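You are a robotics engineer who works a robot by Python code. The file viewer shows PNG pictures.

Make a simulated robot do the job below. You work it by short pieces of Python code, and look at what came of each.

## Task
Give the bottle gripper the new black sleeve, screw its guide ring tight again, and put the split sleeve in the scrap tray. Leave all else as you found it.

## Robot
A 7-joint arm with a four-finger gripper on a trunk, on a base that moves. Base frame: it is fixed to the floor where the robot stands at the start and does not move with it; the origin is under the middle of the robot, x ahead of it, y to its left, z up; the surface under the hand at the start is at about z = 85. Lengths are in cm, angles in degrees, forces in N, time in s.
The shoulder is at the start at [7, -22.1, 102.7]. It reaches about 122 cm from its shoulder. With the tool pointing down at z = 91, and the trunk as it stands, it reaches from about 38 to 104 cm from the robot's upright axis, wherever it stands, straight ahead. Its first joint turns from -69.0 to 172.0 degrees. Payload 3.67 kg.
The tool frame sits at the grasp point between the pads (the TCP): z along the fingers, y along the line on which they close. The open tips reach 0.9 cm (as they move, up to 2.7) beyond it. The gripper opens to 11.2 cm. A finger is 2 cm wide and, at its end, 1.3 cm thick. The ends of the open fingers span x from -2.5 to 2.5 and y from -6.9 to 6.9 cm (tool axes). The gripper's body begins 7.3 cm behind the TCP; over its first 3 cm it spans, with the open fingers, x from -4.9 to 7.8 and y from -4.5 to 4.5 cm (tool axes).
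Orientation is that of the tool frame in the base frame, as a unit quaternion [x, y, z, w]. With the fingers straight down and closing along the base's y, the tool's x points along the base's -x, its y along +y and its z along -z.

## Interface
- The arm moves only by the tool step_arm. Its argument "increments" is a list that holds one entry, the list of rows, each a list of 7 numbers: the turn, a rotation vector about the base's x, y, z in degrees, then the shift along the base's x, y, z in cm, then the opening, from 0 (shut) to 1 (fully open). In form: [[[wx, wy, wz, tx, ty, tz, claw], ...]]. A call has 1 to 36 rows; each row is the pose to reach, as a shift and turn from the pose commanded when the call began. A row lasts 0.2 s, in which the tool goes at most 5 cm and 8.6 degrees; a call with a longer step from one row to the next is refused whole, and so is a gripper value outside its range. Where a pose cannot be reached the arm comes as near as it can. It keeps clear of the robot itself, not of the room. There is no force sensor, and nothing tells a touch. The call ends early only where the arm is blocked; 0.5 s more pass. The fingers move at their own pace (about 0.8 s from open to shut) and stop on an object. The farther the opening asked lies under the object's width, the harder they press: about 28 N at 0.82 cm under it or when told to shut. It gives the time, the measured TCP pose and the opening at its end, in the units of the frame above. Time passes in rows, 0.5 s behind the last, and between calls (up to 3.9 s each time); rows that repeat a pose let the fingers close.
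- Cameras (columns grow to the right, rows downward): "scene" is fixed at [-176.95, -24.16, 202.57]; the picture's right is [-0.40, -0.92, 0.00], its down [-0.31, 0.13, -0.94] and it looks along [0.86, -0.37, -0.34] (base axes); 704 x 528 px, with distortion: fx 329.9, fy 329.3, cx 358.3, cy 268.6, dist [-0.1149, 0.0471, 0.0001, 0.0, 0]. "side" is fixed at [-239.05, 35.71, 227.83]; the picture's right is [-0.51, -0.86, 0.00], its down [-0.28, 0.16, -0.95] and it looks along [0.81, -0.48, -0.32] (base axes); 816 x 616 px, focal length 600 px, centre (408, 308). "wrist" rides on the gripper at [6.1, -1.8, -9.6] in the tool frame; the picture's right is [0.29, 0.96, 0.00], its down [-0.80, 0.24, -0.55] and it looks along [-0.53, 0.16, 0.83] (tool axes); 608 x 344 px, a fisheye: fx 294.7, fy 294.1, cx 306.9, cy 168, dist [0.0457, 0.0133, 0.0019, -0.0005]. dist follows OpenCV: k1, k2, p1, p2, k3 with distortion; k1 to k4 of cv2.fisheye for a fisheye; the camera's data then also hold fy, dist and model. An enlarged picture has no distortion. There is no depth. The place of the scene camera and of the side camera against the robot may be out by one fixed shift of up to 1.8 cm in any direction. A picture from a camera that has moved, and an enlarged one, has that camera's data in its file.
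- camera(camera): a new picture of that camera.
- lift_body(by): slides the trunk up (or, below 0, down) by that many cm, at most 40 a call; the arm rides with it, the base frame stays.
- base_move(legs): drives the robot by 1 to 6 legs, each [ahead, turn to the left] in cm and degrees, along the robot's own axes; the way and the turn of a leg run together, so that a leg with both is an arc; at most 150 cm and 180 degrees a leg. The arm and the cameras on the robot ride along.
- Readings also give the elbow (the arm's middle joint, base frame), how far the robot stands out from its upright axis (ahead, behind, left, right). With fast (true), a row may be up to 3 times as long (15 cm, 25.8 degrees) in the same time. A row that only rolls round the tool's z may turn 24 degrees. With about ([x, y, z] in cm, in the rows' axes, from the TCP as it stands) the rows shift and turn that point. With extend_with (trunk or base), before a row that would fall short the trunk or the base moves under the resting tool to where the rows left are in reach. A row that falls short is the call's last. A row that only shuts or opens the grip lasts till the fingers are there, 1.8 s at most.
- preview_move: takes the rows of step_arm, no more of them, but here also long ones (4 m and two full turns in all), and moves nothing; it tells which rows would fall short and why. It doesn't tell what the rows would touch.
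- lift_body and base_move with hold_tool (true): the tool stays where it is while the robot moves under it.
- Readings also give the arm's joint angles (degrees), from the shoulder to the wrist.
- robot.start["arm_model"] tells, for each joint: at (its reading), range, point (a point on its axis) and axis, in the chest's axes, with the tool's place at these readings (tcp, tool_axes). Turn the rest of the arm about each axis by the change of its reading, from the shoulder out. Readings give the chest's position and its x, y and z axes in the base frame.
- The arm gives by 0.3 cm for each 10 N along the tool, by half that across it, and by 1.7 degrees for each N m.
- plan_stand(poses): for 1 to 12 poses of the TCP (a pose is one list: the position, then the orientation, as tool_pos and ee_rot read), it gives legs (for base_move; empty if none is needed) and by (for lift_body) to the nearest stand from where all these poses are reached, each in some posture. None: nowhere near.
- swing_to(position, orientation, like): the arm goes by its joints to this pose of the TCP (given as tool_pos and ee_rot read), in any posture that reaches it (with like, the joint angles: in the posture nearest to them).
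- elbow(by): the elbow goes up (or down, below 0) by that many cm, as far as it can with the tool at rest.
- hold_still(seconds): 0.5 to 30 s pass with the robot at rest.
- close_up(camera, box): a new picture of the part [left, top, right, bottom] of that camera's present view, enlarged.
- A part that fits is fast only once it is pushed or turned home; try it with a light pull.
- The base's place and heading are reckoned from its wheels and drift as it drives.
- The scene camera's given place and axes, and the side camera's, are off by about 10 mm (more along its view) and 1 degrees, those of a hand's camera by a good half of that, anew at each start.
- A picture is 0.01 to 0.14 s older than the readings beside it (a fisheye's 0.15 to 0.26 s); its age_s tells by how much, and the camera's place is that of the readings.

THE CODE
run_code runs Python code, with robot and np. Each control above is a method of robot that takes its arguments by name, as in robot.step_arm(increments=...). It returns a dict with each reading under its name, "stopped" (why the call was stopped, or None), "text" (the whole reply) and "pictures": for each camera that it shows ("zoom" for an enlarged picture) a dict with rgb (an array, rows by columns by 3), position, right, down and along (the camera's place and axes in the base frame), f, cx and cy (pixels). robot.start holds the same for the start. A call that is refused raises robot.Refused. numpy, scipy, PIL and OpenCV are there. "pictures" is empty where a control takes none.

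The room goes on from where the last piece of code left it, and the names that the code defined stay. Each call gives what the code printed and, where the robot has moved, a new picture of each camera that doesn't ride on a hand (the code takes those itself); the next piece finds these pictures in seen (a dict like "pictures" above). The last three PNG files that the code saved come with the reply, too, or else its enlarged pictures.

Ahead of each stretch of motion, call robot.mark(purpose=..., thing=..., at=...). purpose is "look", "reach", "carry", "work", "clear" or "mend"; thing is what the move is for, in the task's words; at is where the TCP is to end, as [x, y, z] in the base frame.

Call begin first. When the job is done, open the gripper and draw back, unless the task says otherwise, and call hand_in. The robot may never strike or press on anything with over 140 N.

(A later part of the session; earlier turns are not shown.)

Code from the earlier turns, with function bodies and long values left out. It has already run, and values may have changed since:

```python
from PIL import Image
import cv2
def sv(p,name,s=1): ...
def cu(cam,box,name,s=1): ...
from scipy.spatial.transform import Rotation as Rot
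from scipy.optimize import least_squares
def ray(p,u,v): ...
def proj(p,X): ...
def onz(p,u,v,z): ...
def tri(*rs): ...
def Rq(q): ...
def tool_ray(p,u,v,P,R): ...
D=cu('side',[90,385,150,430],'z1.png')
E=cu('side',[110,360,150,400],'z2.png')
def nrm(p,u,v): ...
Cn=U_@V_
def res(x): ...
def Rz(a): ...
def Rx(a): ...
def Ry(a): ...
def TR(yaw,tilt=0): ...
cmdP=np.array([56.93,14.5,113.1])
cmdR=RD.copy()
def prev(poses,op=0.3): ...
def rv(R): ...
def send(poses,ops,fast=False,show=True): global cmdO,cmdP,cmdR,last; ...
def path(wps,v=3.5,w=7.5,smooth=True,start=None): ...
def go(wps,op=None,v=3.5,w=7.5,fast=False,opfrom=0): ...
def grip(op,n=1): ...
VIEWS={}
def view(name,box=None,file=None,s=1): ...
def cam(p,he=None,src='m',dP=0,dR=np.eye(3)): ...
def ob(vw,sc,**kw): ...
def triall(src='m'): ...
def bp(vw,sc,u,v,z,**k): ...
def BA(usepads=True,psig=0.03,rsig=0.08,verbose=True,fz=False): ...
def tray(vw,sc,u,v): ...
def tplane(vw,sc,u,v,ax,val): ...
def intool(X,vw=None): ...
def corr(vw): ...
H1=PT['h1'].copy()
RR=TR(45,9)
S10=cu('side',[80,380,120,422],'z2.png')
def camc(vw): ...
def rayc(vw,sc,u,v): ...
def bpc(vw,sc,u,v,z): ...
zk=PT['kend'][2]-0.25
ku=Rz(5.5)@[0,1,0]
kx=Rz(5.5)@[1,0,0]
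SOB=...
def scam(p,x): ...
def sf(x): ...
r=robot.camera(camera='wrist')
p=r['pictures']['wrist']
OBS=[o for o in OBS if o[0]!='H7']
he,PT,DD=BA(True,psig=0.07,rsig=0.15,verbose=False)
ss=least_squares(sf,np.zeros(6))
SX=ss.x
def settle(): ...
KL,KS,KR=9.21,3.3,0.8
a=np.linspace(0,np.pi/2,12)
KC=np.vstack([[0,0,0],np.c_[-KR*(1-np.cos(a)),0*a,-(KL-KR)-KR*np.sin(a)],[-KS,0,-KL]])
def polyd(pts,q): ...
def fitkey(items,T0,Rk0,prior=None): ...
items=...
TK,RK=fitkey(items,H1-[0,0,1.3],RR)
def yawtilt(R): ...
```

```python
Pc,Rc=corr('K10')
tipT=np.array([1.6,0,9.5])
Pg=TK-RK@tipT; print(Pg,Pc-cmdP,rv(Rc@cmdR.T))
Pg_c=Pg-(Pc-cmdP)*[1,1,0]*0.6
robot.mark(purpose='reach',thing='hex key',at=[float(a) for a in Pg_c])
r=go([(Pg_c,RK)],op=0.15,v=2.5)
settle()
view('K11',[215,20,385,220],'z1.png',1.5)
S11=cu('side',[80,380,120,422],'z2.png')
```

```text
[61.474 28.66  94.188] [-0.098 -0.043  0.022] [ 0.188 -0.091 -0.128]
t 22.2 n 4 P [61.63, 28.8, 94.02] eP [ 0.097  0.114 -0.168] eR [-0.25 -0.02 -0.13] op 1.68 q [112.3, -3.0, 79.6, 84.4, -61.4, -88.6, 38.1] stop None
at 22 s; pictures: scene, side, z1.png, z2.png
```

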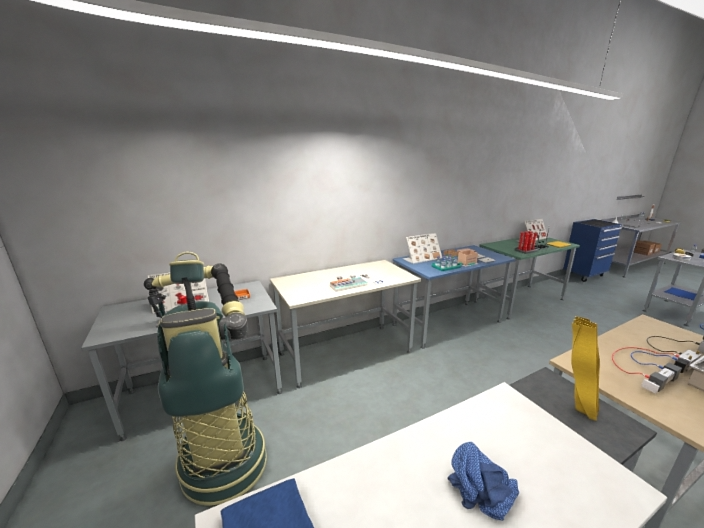

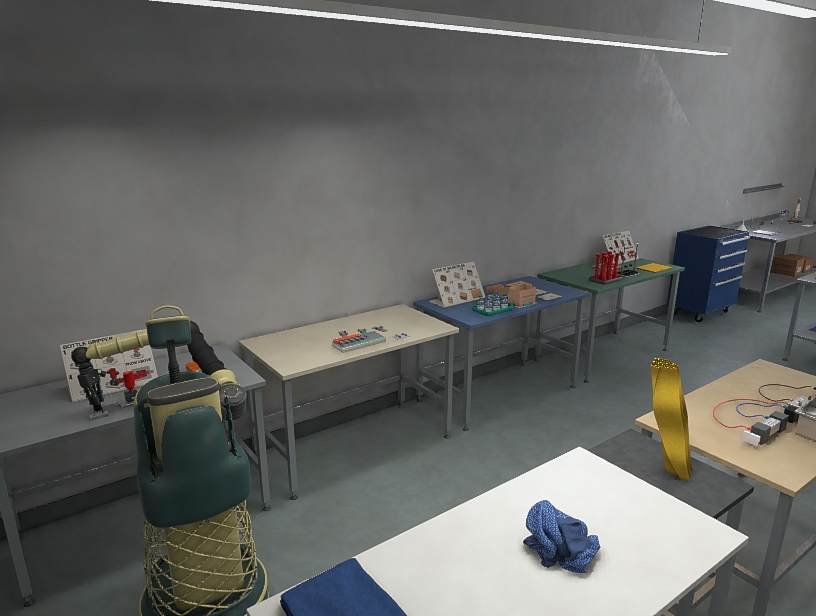

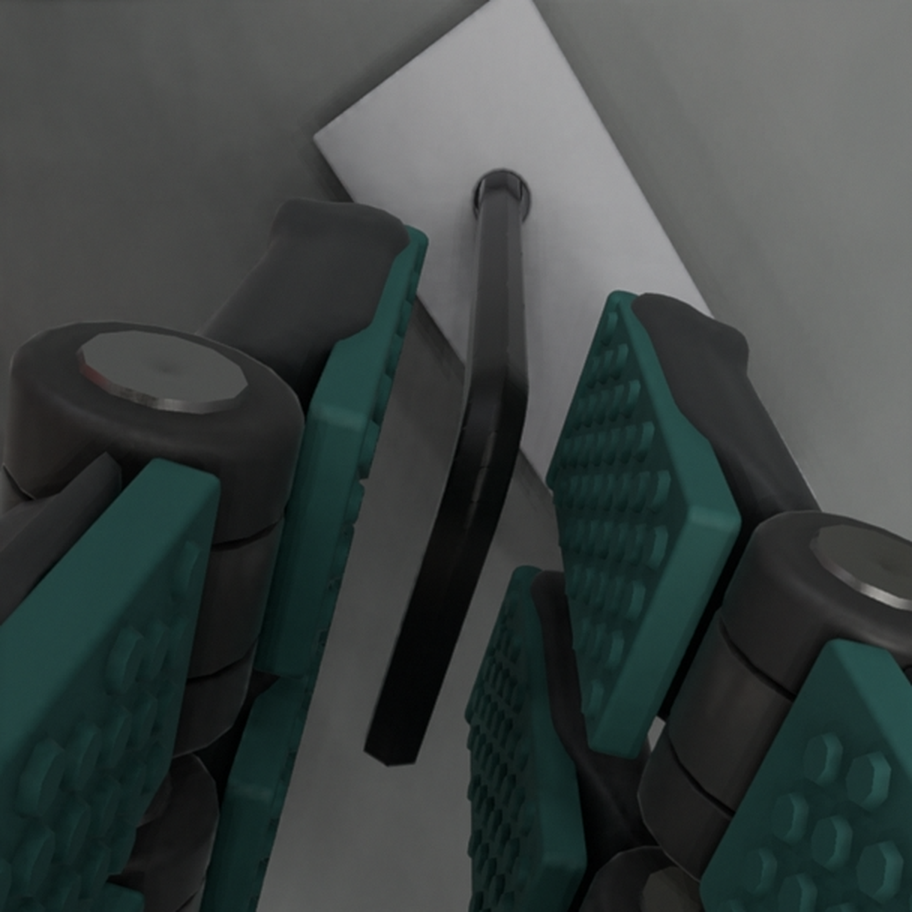

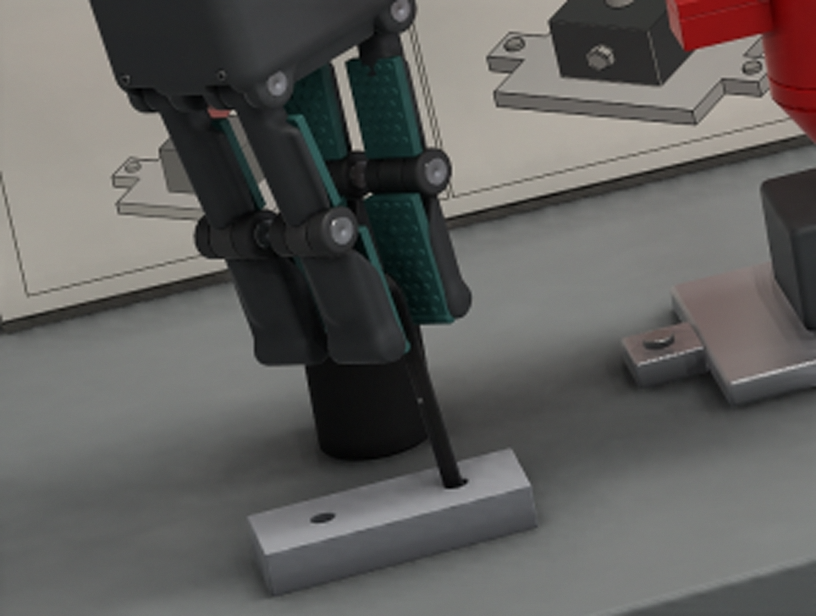

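```python
ob('K11',1.5,h1=(501,199),b2=(313,138))
he,PT,DD=BA(True,psig=0.07,rsig=0.15,verbose=False);HE=he.copy();print(he)
ss=least_squares(sf,np.zeros(6));SX=ss.x
items=[(camc('K9'),1.2,[(365,185),(365,300),(363,450),(361,620),(430,706),(485,712)],[]),
(camc('K10'),1.5,[(490,115),(490,170),(478,280),(450,380)],[(-1,(424,466))]),
(camc('K11'),1.5,[(500,210),(498,300),(467,520),(431,640)],[(-1,(392,753))]),
(scam(S10,SX),1,[(453,478),(420,378),(397,305),(360,273)],[(-1,(301,273))])]
TK,RK=fitkey(items,TK,RK)
Pc,Rc=corr('K11');print(TK,Rc.T@(TK-Pc),rv(Rc.T@RK),Pc-cmdP)
```

```text
[-0.692  0.723  0.867 -0.633 -0.418  0.19 ]
res cm [-0.   -0.01 -0.    0.01 -0.01  0.05 -0.    0.   -0.03 -0.03 -0.01  0.04  0.    0.01  0.05  0.03  0.03  0.14  0.02 -0.04 -0.04  0.    0.18  0.05]
[59.412 26.513 85.002] [1.711 0.04  9.427] [-0.352 -0.274  0.03 ] [ 0.049  0.077 -0.129]
at 22 s; pictures: none, as the robot has not moved
```

```python
robot.mark(purpose='reach',thing='hex key',at=[float(a) for a in cmdP])
r=grip(0.0)
KEYUP=(cmdP.copy(),cmdR.copy())
tipT=np.array([1.71,0,9.43])
SL=PT['sL'].copy();SR=PT['sR'].copy();print(SL,SR)
def tp(X,R): return (np.array(X,float)-R@tipT,R)
Ra=TR(-90,0)
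wps=[(cmdP-cmdR[:,2]*2.5,cmdR,1.5),tp([61,24.5,96],TR(20,4)),tp(SL+[-1,1,3.5],TR(-75,0)),tp(SL+[0,0,1.5],Ra)]
prev([(w[0],w[1]) for w in wps],0)
robot.mark(purpose='carry',thing='hex key',at=[float(a) for a in wps[-1][0]])
r=go(wps,w=8.3)
settle()
view('W12',None,'w.png',1.5)
view('K12',[270,10,360,100],'z1.png',1.5)
S12=cu('side',[110,350,150,395],'z2.png')
```

```text
t 22.7 n 1 P [61.62, 28.82, 93.98] eP [ 0.087  0.134 -0.208] eR [-0.19  0.13 -0.14] op 0.53 q [112.3, -3.0, 79.6, 84.4, -61.3, -88.6, 38.1] stop None
[68.366 16.391 99.166] [69.027  8.451 99.178]
every row is in reach
t 27.4 n 20 P [68.36, 14.59, 110.06] eP [-0.006 -0.091 -0.036] eR [ 0.16  0.   -0.16] op 0.53 q [137.3, 7.8, 60.9, 87.5, -40.9, -77.7, 151.6] stop None
at 27 s; pictures: scene, side, w.png, z1.png, z2.png
```

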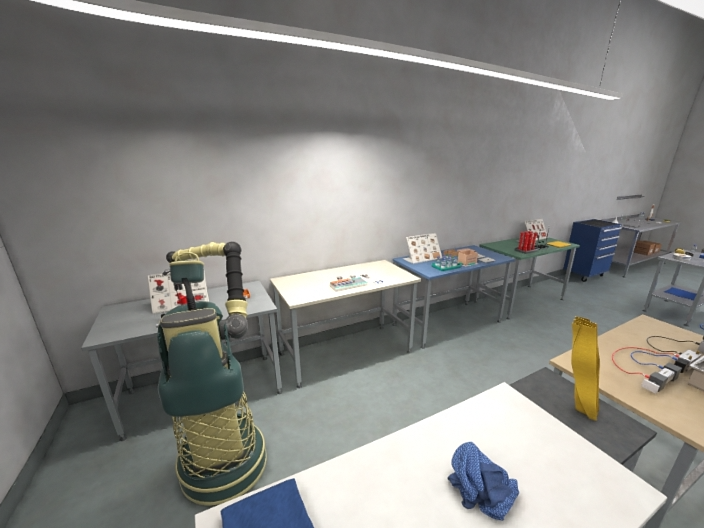

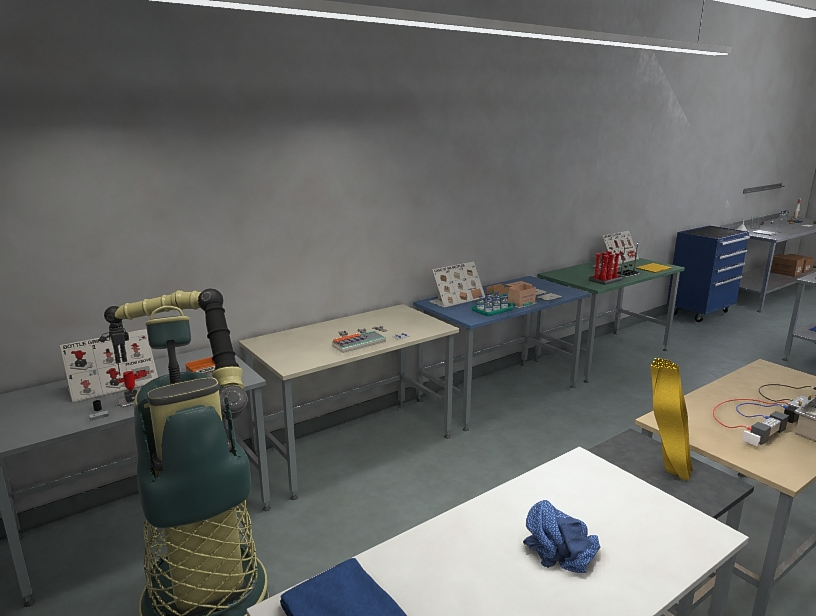

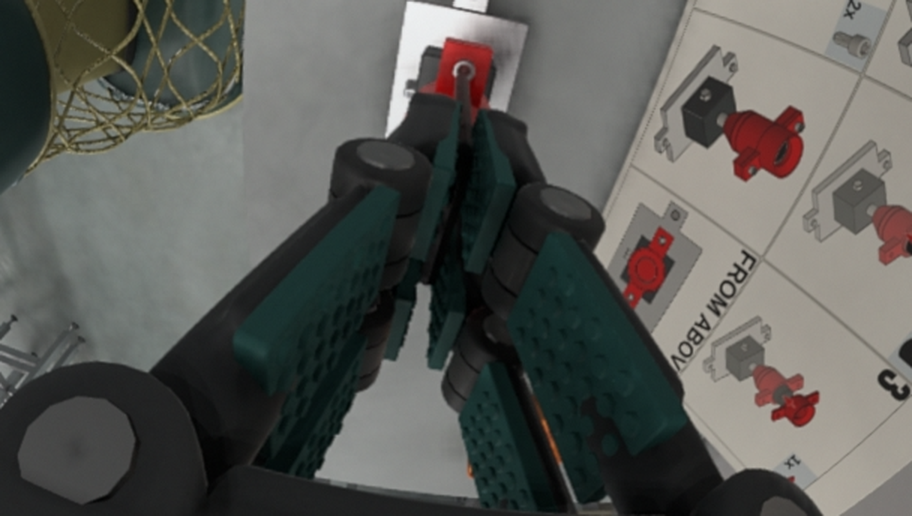

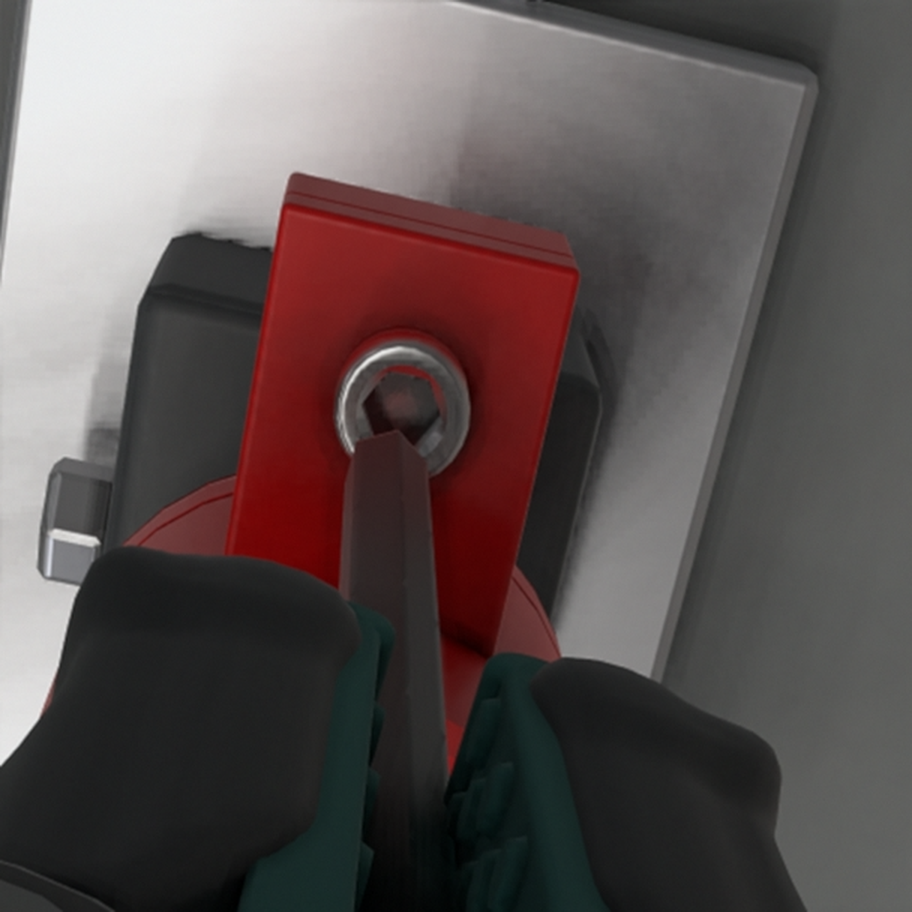

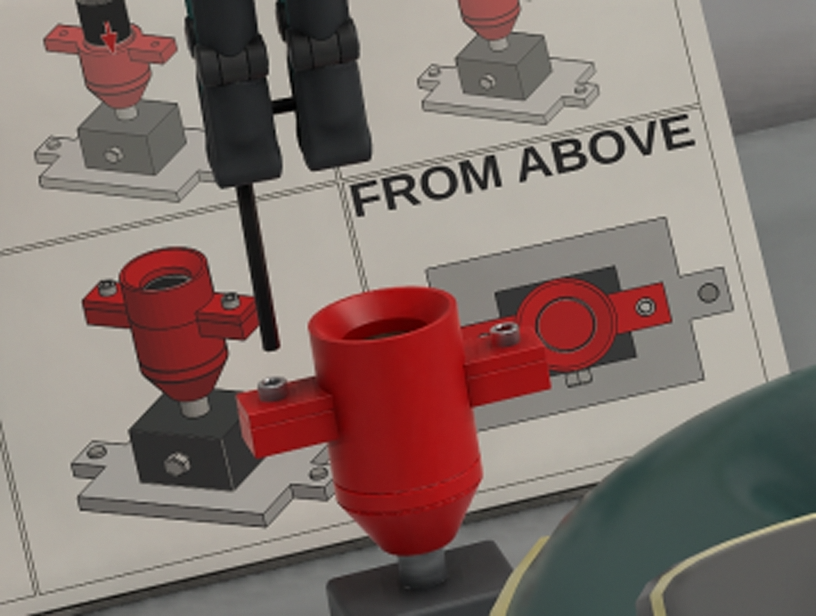

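```python
from PIL import ImageDraw
def rect(c,X0,half=0.9,N=720,gam=0.8):
    "top view of the plane z=X0[2] round X0; picture right = -y, up = +x"
    g=(np.arange(N)+.5)/N*2*half-half;Y,X=np.meshgrid(X0[1]-g,X0[0]-g)
    d=np.stack([X,Y,np.full_like(X,X0[2])],-1)-c['position']
    u=c['cx']+c['f']*(d@c['right'])/(d@c['along']);v=c['cy']+c['f']*(d@c['down'])/(d@c['along'])
    im=cv2.remap(c['rgb'],u.astype('f4'),v.astype('f4'),cv2.INTER_CUBIC)
    return (255*(im/255.)**gam).astype('u1')
def hexdraw(im,half,ctr,ang,rad,col,N=720):
    d=ImageDraw.Draw(im)
    for k in range(6):
        x=ctr[0]+rad*np.cos(np.radians(ang+60*k));y=ctr[1]+rad*np.sin(np.radians(ang+60*k))
        u=N/2-y/half*N/2;v=N/2-x/half*N/2;d.ellipse([u-2,v-2,u+2,v+2],fill=col)
ob('K12',1.5,sL=(403,409),eL1=(284,206),eL2=(579,269))
he,PT,DD=BA(True,psig=0.07,rsig=0.15,verbose=True);HE=he.copy();SL=PT['sL'].copy();SR=PT['sR'].copy();print(SL,SR)
ss=least_squares(sf,np.zeros(6));SX=ss.x
Image.fromarray(rect(camc('K12'),SL)).save('z1.png')
Image.fromarray(rect(camc('F'),SR)).save('z2.png')
Image.fromarray(S12['rgb']).crop((220,300,330,410)).resize((880,880),Image.BICUBIC).save('z3.png')
for u,v in [(397,430),(355,443),(428,458)]: print(tplane('K12',1.5,u,v,2,9.43))
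Pc,Rc=corr('K12');print(Rc.T@(SL-Pc),Pc-cmdP)
```

```text
he [-0.679  0.721  0.846 -0.633 -0.425  0.191] sd [0.064 0.029 0.168 0.147 0.117 0.073] cam [ 5.421 -1.079 -8.754] pads [ 2.489  0.54  -3.555  5.828  5.636  0.847]
rms px 0.1684044717944252
[[ 0.036 -0.051  0.01  -0.064  0.038  0.068]
 [-0.083  0.035  0.019  0.072  0.017 -0.027]
 [-0.06  -0.032 -0.144 -0.198  0.027  0.167]
 [ 0.085  0.01   0.063  0.063 -0.033 -0.045]
 [ 0.124 -0.011  0.13  -0.058 -0.072  0.052]
 [-0.002  0.039 -0.025  0.039 -0.001 -0.196]
 [-0.02   0.008 -0.121  0.049  0.026  0.041]
 [-0.046 -0.035  0.039 -0.03   0.03  -0.012]
 [-0.009  0.035 -0.003  0.034  0.007  0.005]]
[]
[68.391 16.408 99.145] [69.016  8.437 99.205]
[ 1.892 -0.045  9.43 ]
[ 1.734 -0.292  9.43 ]
[1.781 0.205 9.43 ]
[ 1.746  0.037 10.918] [-0.015 -0.055 -0.039]
at 27 s; pictures: z1.png, z2.png, z3.png
```

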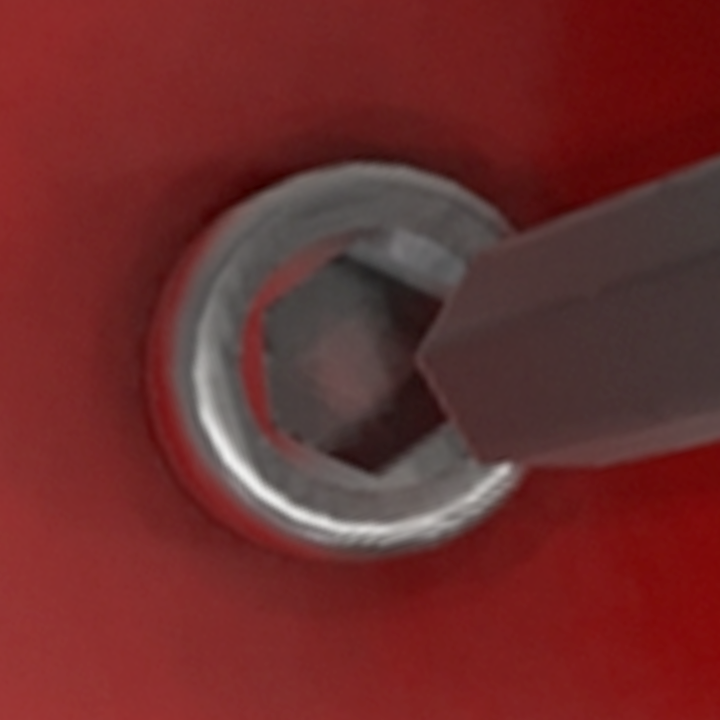

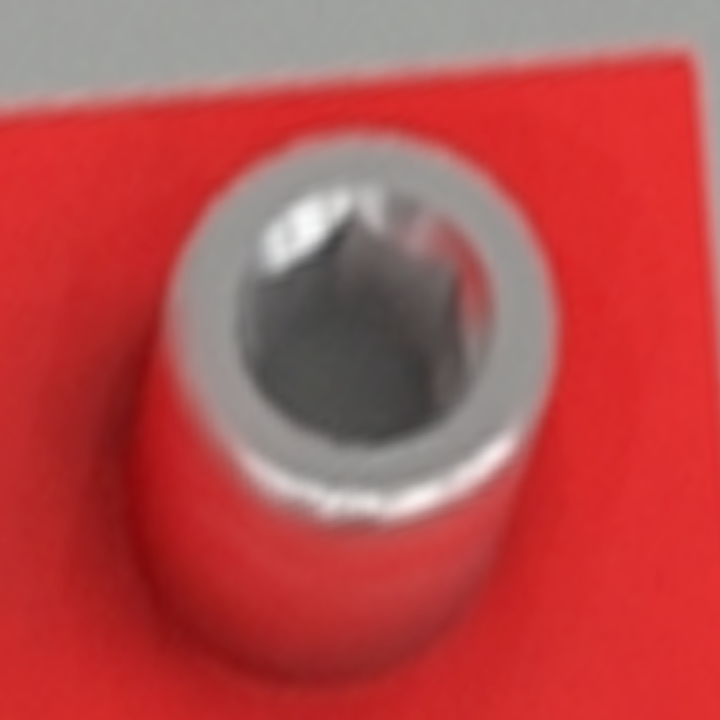

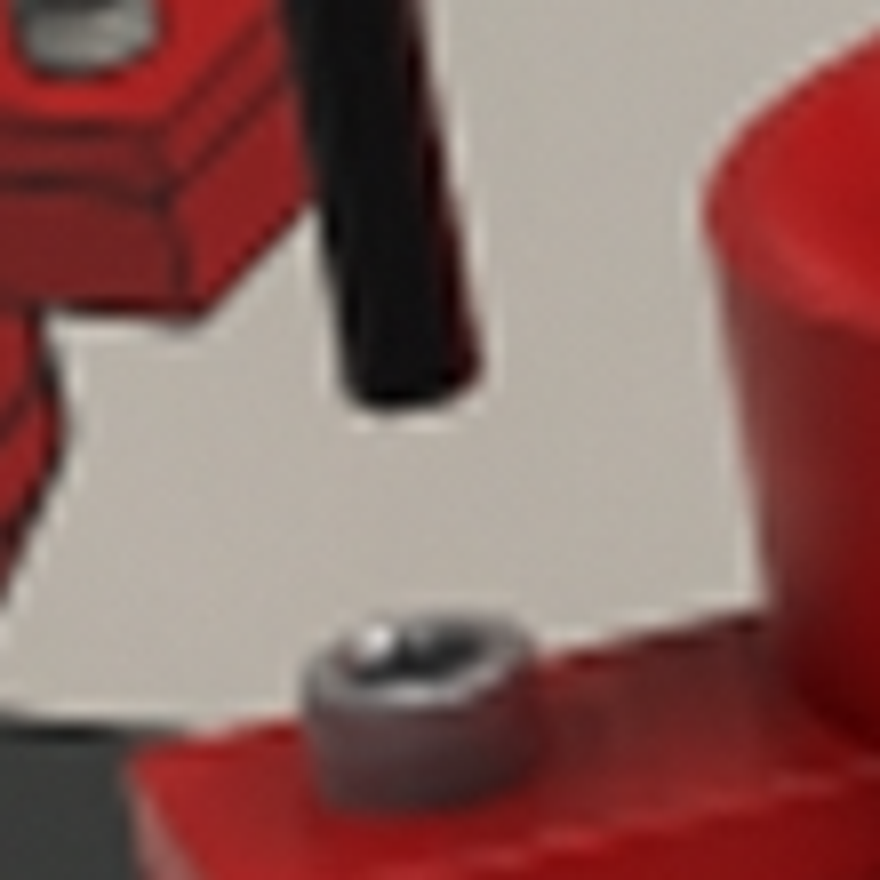

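```python
def sray(p,u,v,ref=None):
    c=scam(p,SX)
    if ref is not None:
        e=proj(c,ref[0])-np.array(ref[1]);u,v=u+e[0],v+e[1]
    return ray(c,u,v)
uv=lambda u,v:(220+(u+.5)/8-.5,300+(v+.5)/8-.5)
o,d=tray('K12',1.5,397,430);o=o-[0.289,0,0]
X,e=tri((Pc+Rc@o,Rc@d),sray(S12,*uv(413,383),ref=(SL,uv(418,660))));print(Rc.T@(X-Pc),e)
tipT=np.array([1.60,-0.045,9.43])
def headfit(vw,X0,z=None,save=None,half=0.9,N=360):
    "centre of the screw head's top face, in the frame of that view's read pose"
    c=cam(VIEWS[vw]);X0=np.array(X0,float)
    for it in range(3):
        im=rect(c,X0,half,N,1.0).astype('f4');sat=(im[...,0]-im[...,1])/(im[...,0]+8)
        sat=cv2.GaussianBlur(sat,(0,0),1.5)
        a0=np.arctan2(*(c['position']-X0)[[1,0]]);pts=[];rr=np.linspace(0.36,0.75,80)
        for a in a0+np.radians(np.arange(-112,113,4)):
            u=N/2-rr*np.sin(a)/half*N/2-.5;v=N/2-rr*np.cos(a)/half*N/2-.5
            s_=cv2.remap(sat,u[None].astype('f4'),v[None].astype('f4'),cv2.INTER_LINEAR)[0]
            i=np.where((s_[1:]>0.33)&(s_[:-1]<=0.33))[0]
            if len(i): pts.append(rr[i[-1]]*np.array([np.cos(a),np.sin(a)]))
        pts=np.array(pts);s_=least_squares(lambda x:np.r_[np.linalg.norm(pts-x[:2],axis=1)-x[2],(x[2]-0.5)*3],[0,0,.5],loss='cauchy',f_scale=0.008)
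        X0[:2]+=s_.x[:2]
    if save: Image.fromarray(rect(c,X0,half,600)).save(save)
    return X0,s_.x[2],np.median(np.abs(s_.fun)),len(pts)
h=headfit('K12',SL);print(h,intool(h[0],'K12'))
OFF=np.array([0.015,0.055,0.04])
robot.mark(purpose='reach',thing='left screw of the guide ring',at=[float(a) for a in tp(SL,TR(-53))[0]])
r=go([tp(SL+OFF+[0,0,0.35],TR(-53))],w=8.3)
settle()
KB=[265,5,355,95]
view('K13',KB,'z1.png',1.2)
h=headfit('K13',SL,save='z2.png');print(h,intool(h[0],'K13'),tipT)
S13=cu('side',[112,366,140,388],'z3.png')
```

```text
[ 1.591 -0.04   9.537] [0.009, 0.009]
(array([68.409, 16.34 , 99.145]), np.float64(0.4847156312691862), np.float64(0.0014932417957214117), 57) [ 1.719  0.044 10.92 ]
t 29.1 n 6 P [69.46, 15.22, 108.79] eP [ 0.055  0.007 -0.175] eR [ 0.2   0.15 -0.23] op 0.53 q [131.2, 9.2, 67.3, 86.1, -47.7, -81.5, 118.3] stop None
(array([68.401, 16.464, 99.145]), np.float64(0.4717720515527873), np.float64(0.0025955659098431394), 57) [ 1.587 -0.104  9.652] [ 1.6   -0.045  9.43 ]
at 29 s; pictures: scene, side, z1.png, z2.png, z3.png
```

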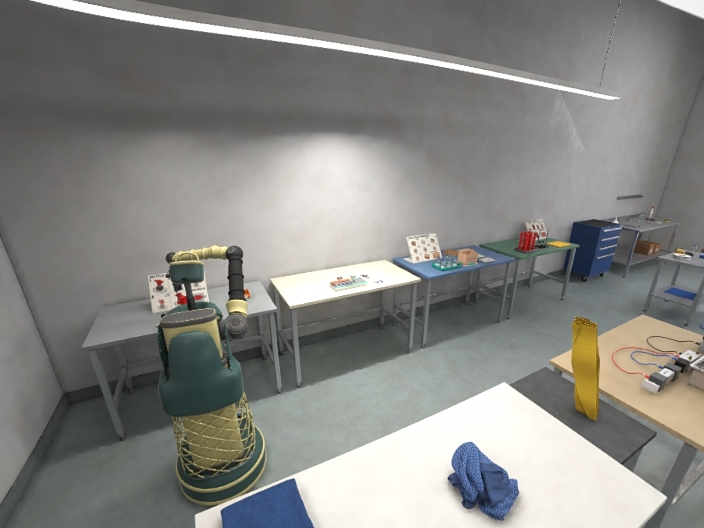

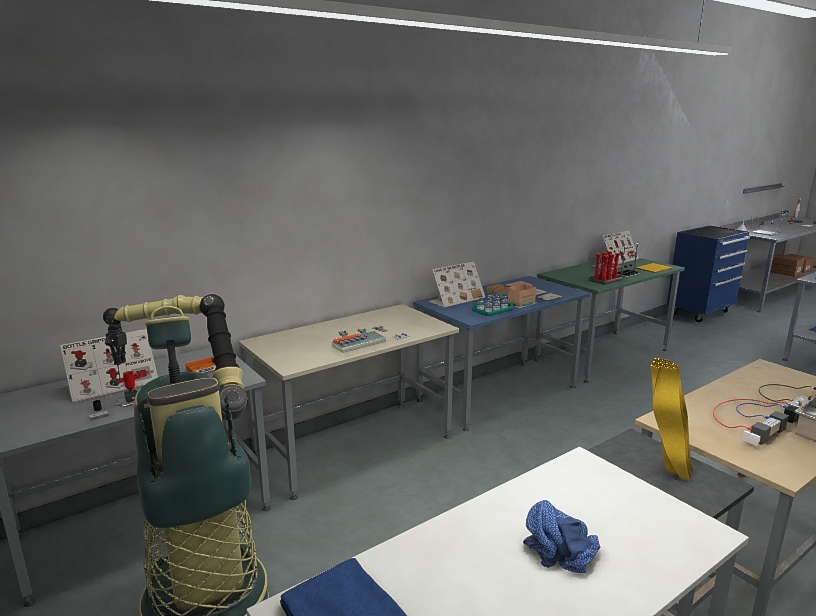

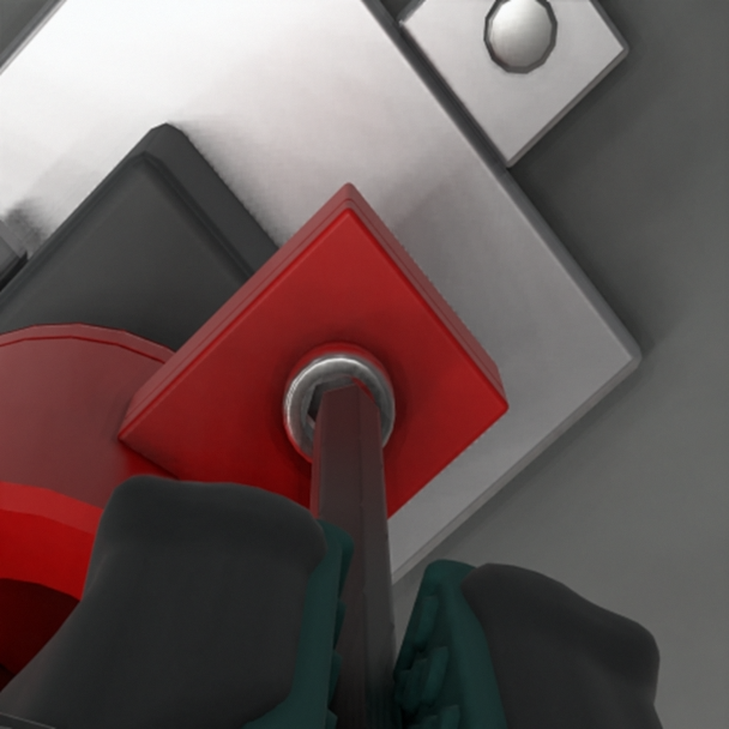

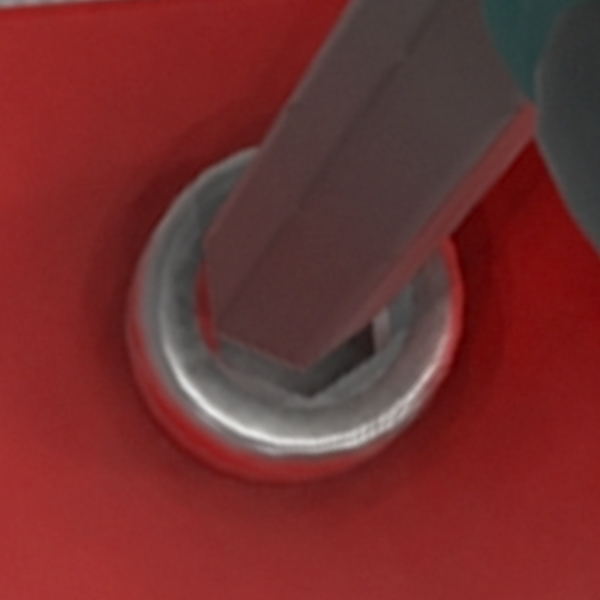

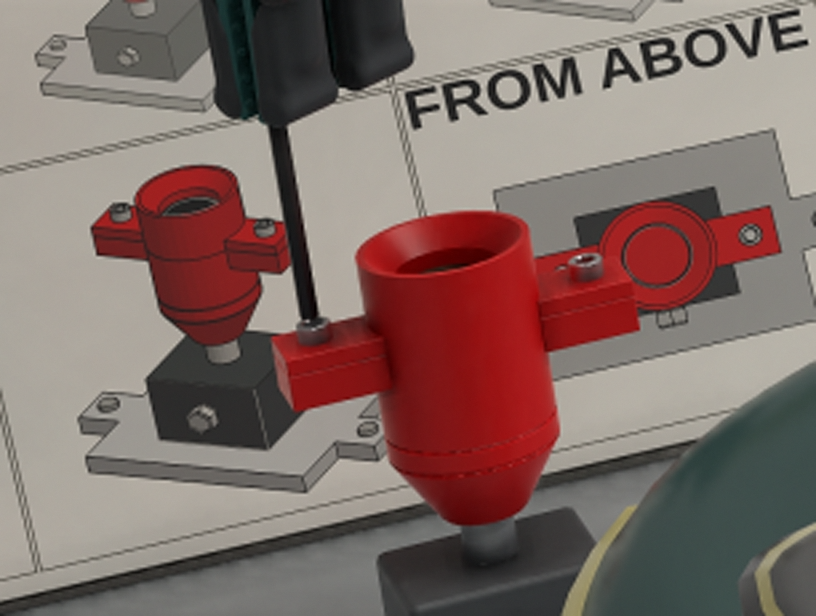

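```python
tipT=np.array([1.595,-0.045,9.5])
Pa=cmdP+cmdR@np.array([0.0,-0.055,0])
robot.mark(purpose='work',thing='left screw of the guide ring',at=[float(a) for a in Pa-[0,0,.6]])
r=send([(Pa,cmdR),(Pa-[0,0,.3],cmdR),(Pa-[0,0,.6],cmdR)],[0]*3)
settle()
view('K14',KB,'z1.png',1.2)
h=headfit('K14',SL,save='z2.png');print(h,intool(h[0],'K14'),tipT)
S14=cu('side',[112,366,140,388],'z3.png')
def shift(pa,pb,box):
    a=cv2.cvtColor(pa['rgb'],cv2.COLOR_RGB2GRAY).astype('f4');b=cv2.cvtColor(pb['rgb'],cv2.COLOR_RGB2GRAY).astype('f4')
    l,t,r_,b_=box;m=cv2.matchTemplate(b,a[t:b_,l:r_],cv2.TM_CCOEFF_NORMED);_,mx,_,(x,y)=cv2.minMaxLoc(m)
    sx=(m[y,x-1]-m[y,x+1])/(2*(m[y,x-1]+m[y,x+1]-2*m[y,x]));sy=(m[y-1,x]-m[y+1,x])/(2*(m[y-1,x]+m[y+1,x]-2*m[y,x]))
    return x+sx-l,y+sy-t,mx
print(shift(S13,S14,(330,30,420,95)),proj(scam(S13,SX),SL)-proj(scam(S13,SX),SL+[0,0,1]))
```

```text
t 30.1 n 3 P [69.46, 15.11, 108.35] eP [ 0.099 -0.07  -0.015] eR [ 0.1   0.21 -0.23] op 0.53 q [130.7, 9.3, 67.5, 86.5, -48.4, -81.3, 118.8] stop None
(array([68.411, 16.406, 99.145]), np.float64(0.4683675481661081), np.float64(0.0008099655809758466), 57) [ 1.633 -0.048  9.211] [ 1.595 -0.045  9.5  ]
(np.float32(3.5829773), np.float32(15.520561), 0.8808611035346985) [ 4.604 29.239]
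at 30 s; pictures: scene, side, z1.png, z2.png, z3.png
```

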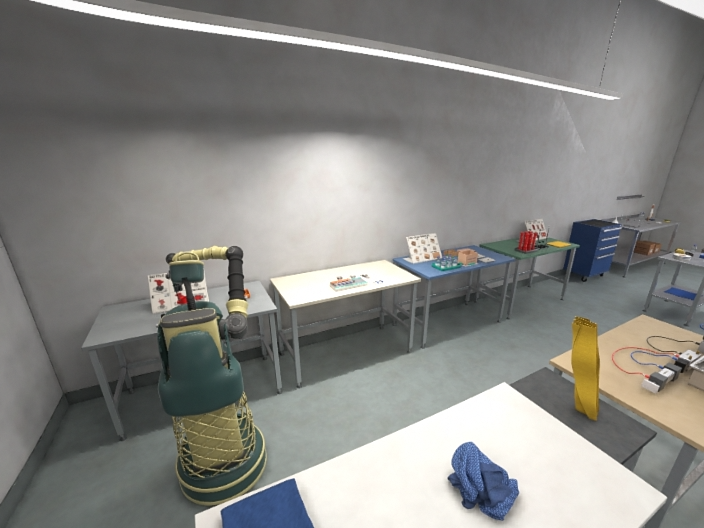

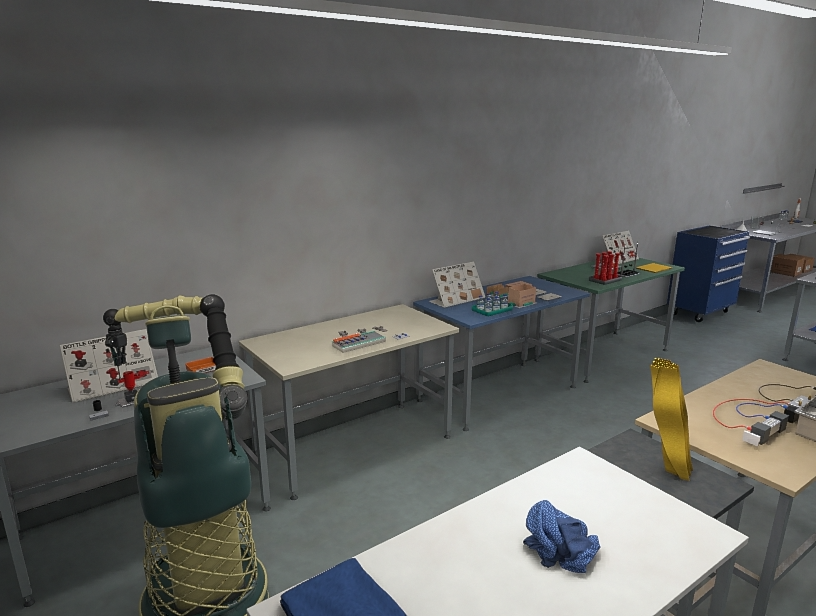

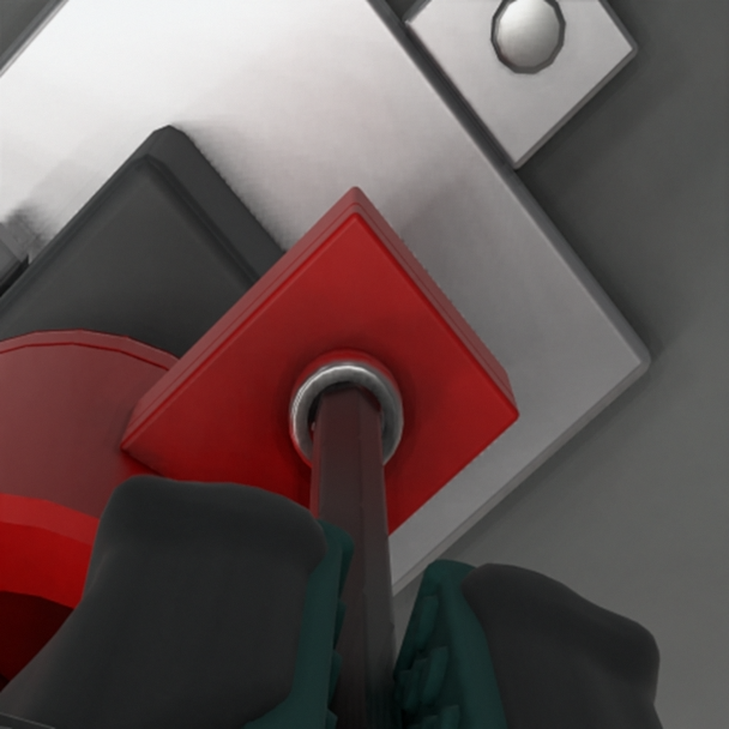

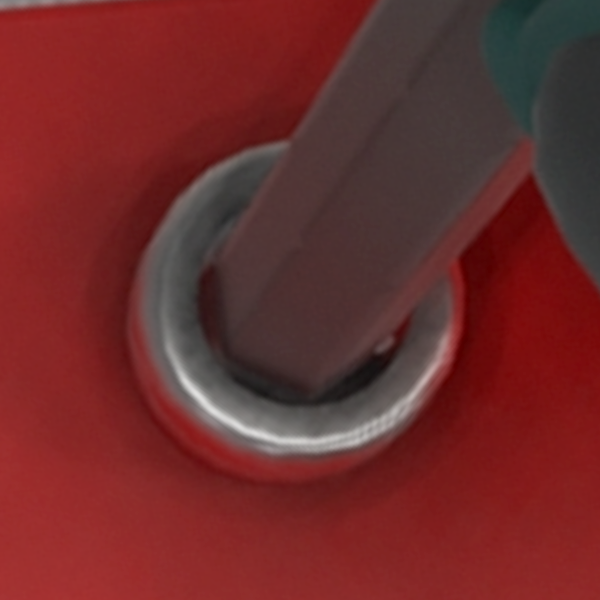

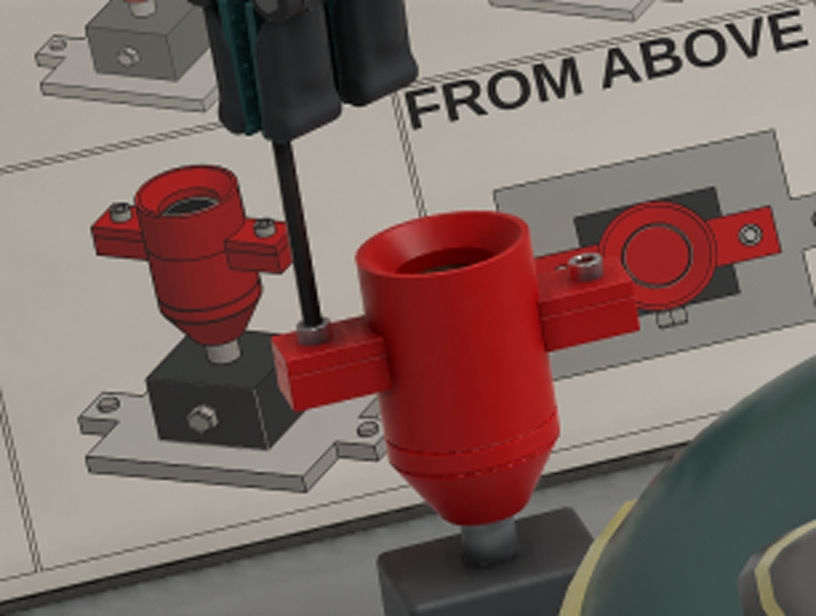

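```python
AX=cmdP+cmdR@tipT;print(AX); YAW=-53
def turn(y1,dz=0,step=8,fast=False,show=True,dxy=(0,0)):
    global YAW,AX
    L=abs(y1-YAW)/step;a=min(1.,L);n=int(np.ceil(L+a));ts=np.arange(1,n+1)/n*(L+a)
    s_=np.clip(np.where(ts<a,ts**2/(2*a),np.where(ts>L,L-(L+a-ts)**2/(2*a),ts-a/2))/L,0,1)
    dv=np.array([dxy[0],dxy[1],dz])
    ps=[tp(AX+dv*f,TR(YAW+(y1-YAW)*f)) for f in s_]
    r=send(ps,[0]*len(ps),fast,show);YAW=y1;AX=AX+dv;return r
robot.mark(purpose='work',thing='left screw of the guide ring',at=[float(a) for a in tp(AX,TR(-23))[0]])
r=turn(-23,step=5)
settle()
view('K15',KB,'z1.png',1.2)
h=headfit('K15',SL,save='z2.png');print(h,intool(h[0],'K15'),tipT)
view('W15',[215,20,385,220],'z3.png',1.2)
```

```text
[68.365 16.426 98.865]
t 31.9 n 7 P [69.92, 15.83, 108.36] eP [ 0.069 -0.014 -0.005] eR [0.05 0.22 0.04] op 0.53 q [126.7, 9.8, 72.6, 85.1, -52.8, -84.8, 90.9] stop None
(array([68.388, 16.437, 99.145]), np.float64(0.4685269877055582), np.float64(0.004817417618398573), 57) [ 1.611 -0.031  9.221] [ 1.595 -0.045  9.5  ]
at 32 s; pictures: scene, side, z1.png, z2.png, z3.png
```

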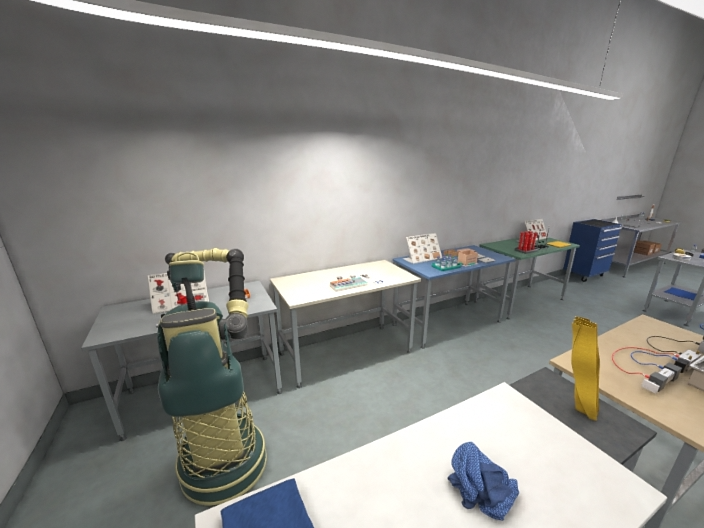

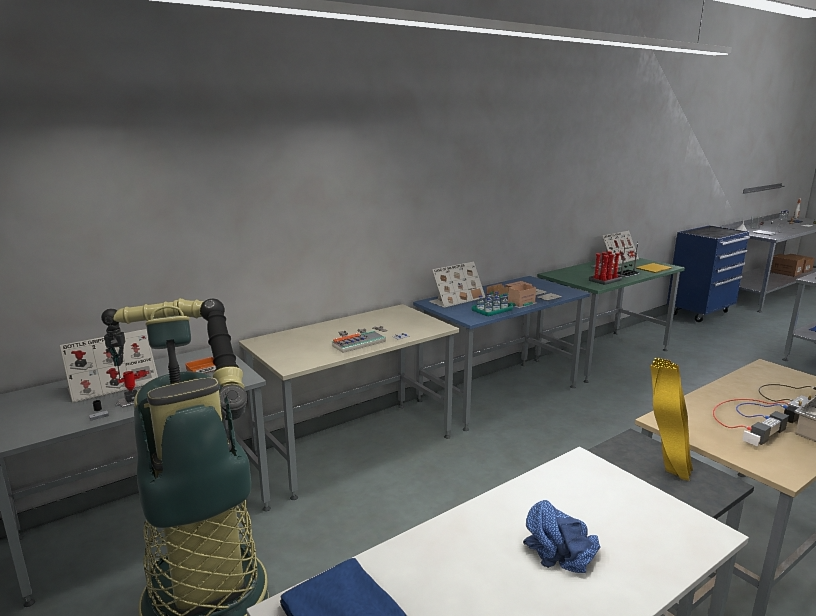

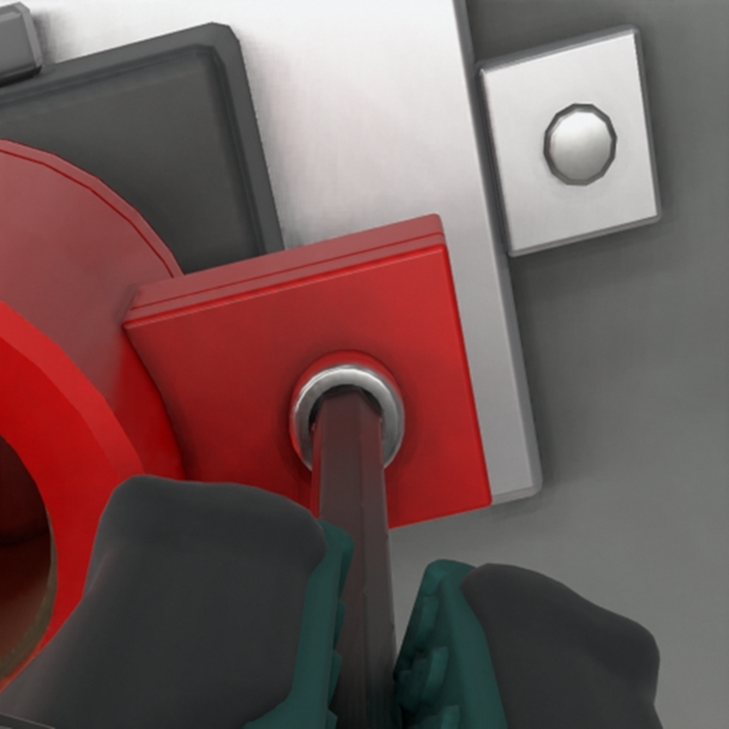

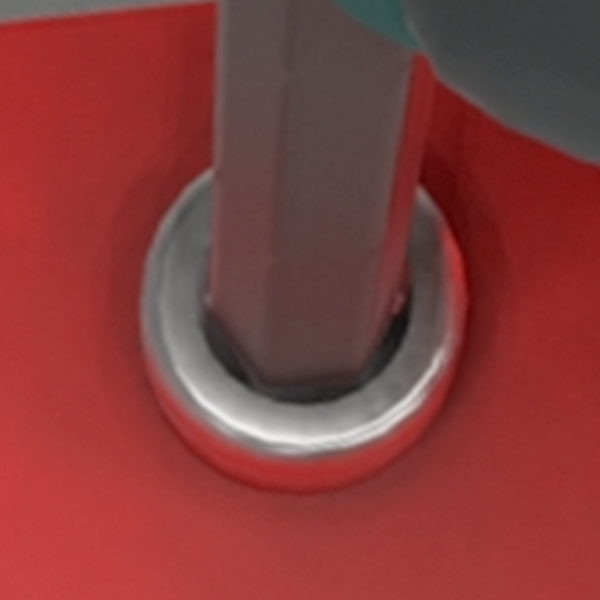

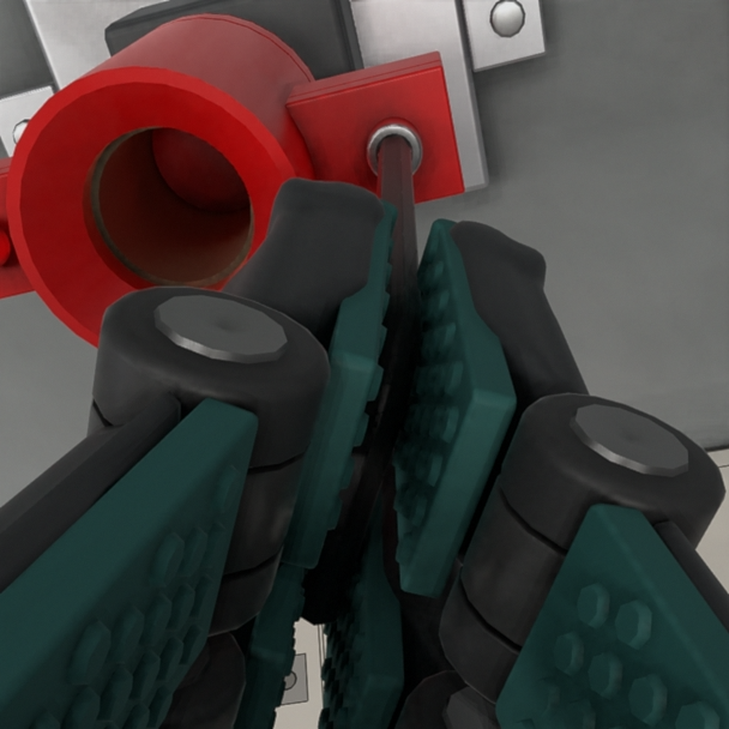

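```python
robot.mark(purpose='work',thing='left screw of the guide ring',at=[float(a) for a in tp(AX,TR(220))[0]])
r=turn(220,dz=0.06,step=16,fast=True)
settle()
view('K16',KB,'z1.png',1.2)
h=headfit('K16',SL+[0,0,.07],save='z2.png');print(h,intool(h[0],'K16'),tipT)
S16=cu('side',[112,366,140,388],'z3.png')
print(shift(S14,S16,(296,325,332,343)))
```

```text
t 35.7 n 17 P [67.17, 15.28, 108.35] eP [-0.002 -0.087 -0.075] eR [0.36 0.01 0.13] op 0.53 q [112.2, 13.2, 93.5, 89.6, -68.2, -98.0, -141.3] stop None
(array([68.374, 16.409, 99.215]), np.float64(0.4850085136841935), np.float64(0.00357944481757988), 57) [ 1.612 -0.042  9.142] [ 1.595 -0.045  9.5  ]
(np.float32(-0.020324707), np.float32(-2.1476135), 0.9374999403953552)
at 36 s; pictures: scene, side, z1.png, z2.png, z3.png
```

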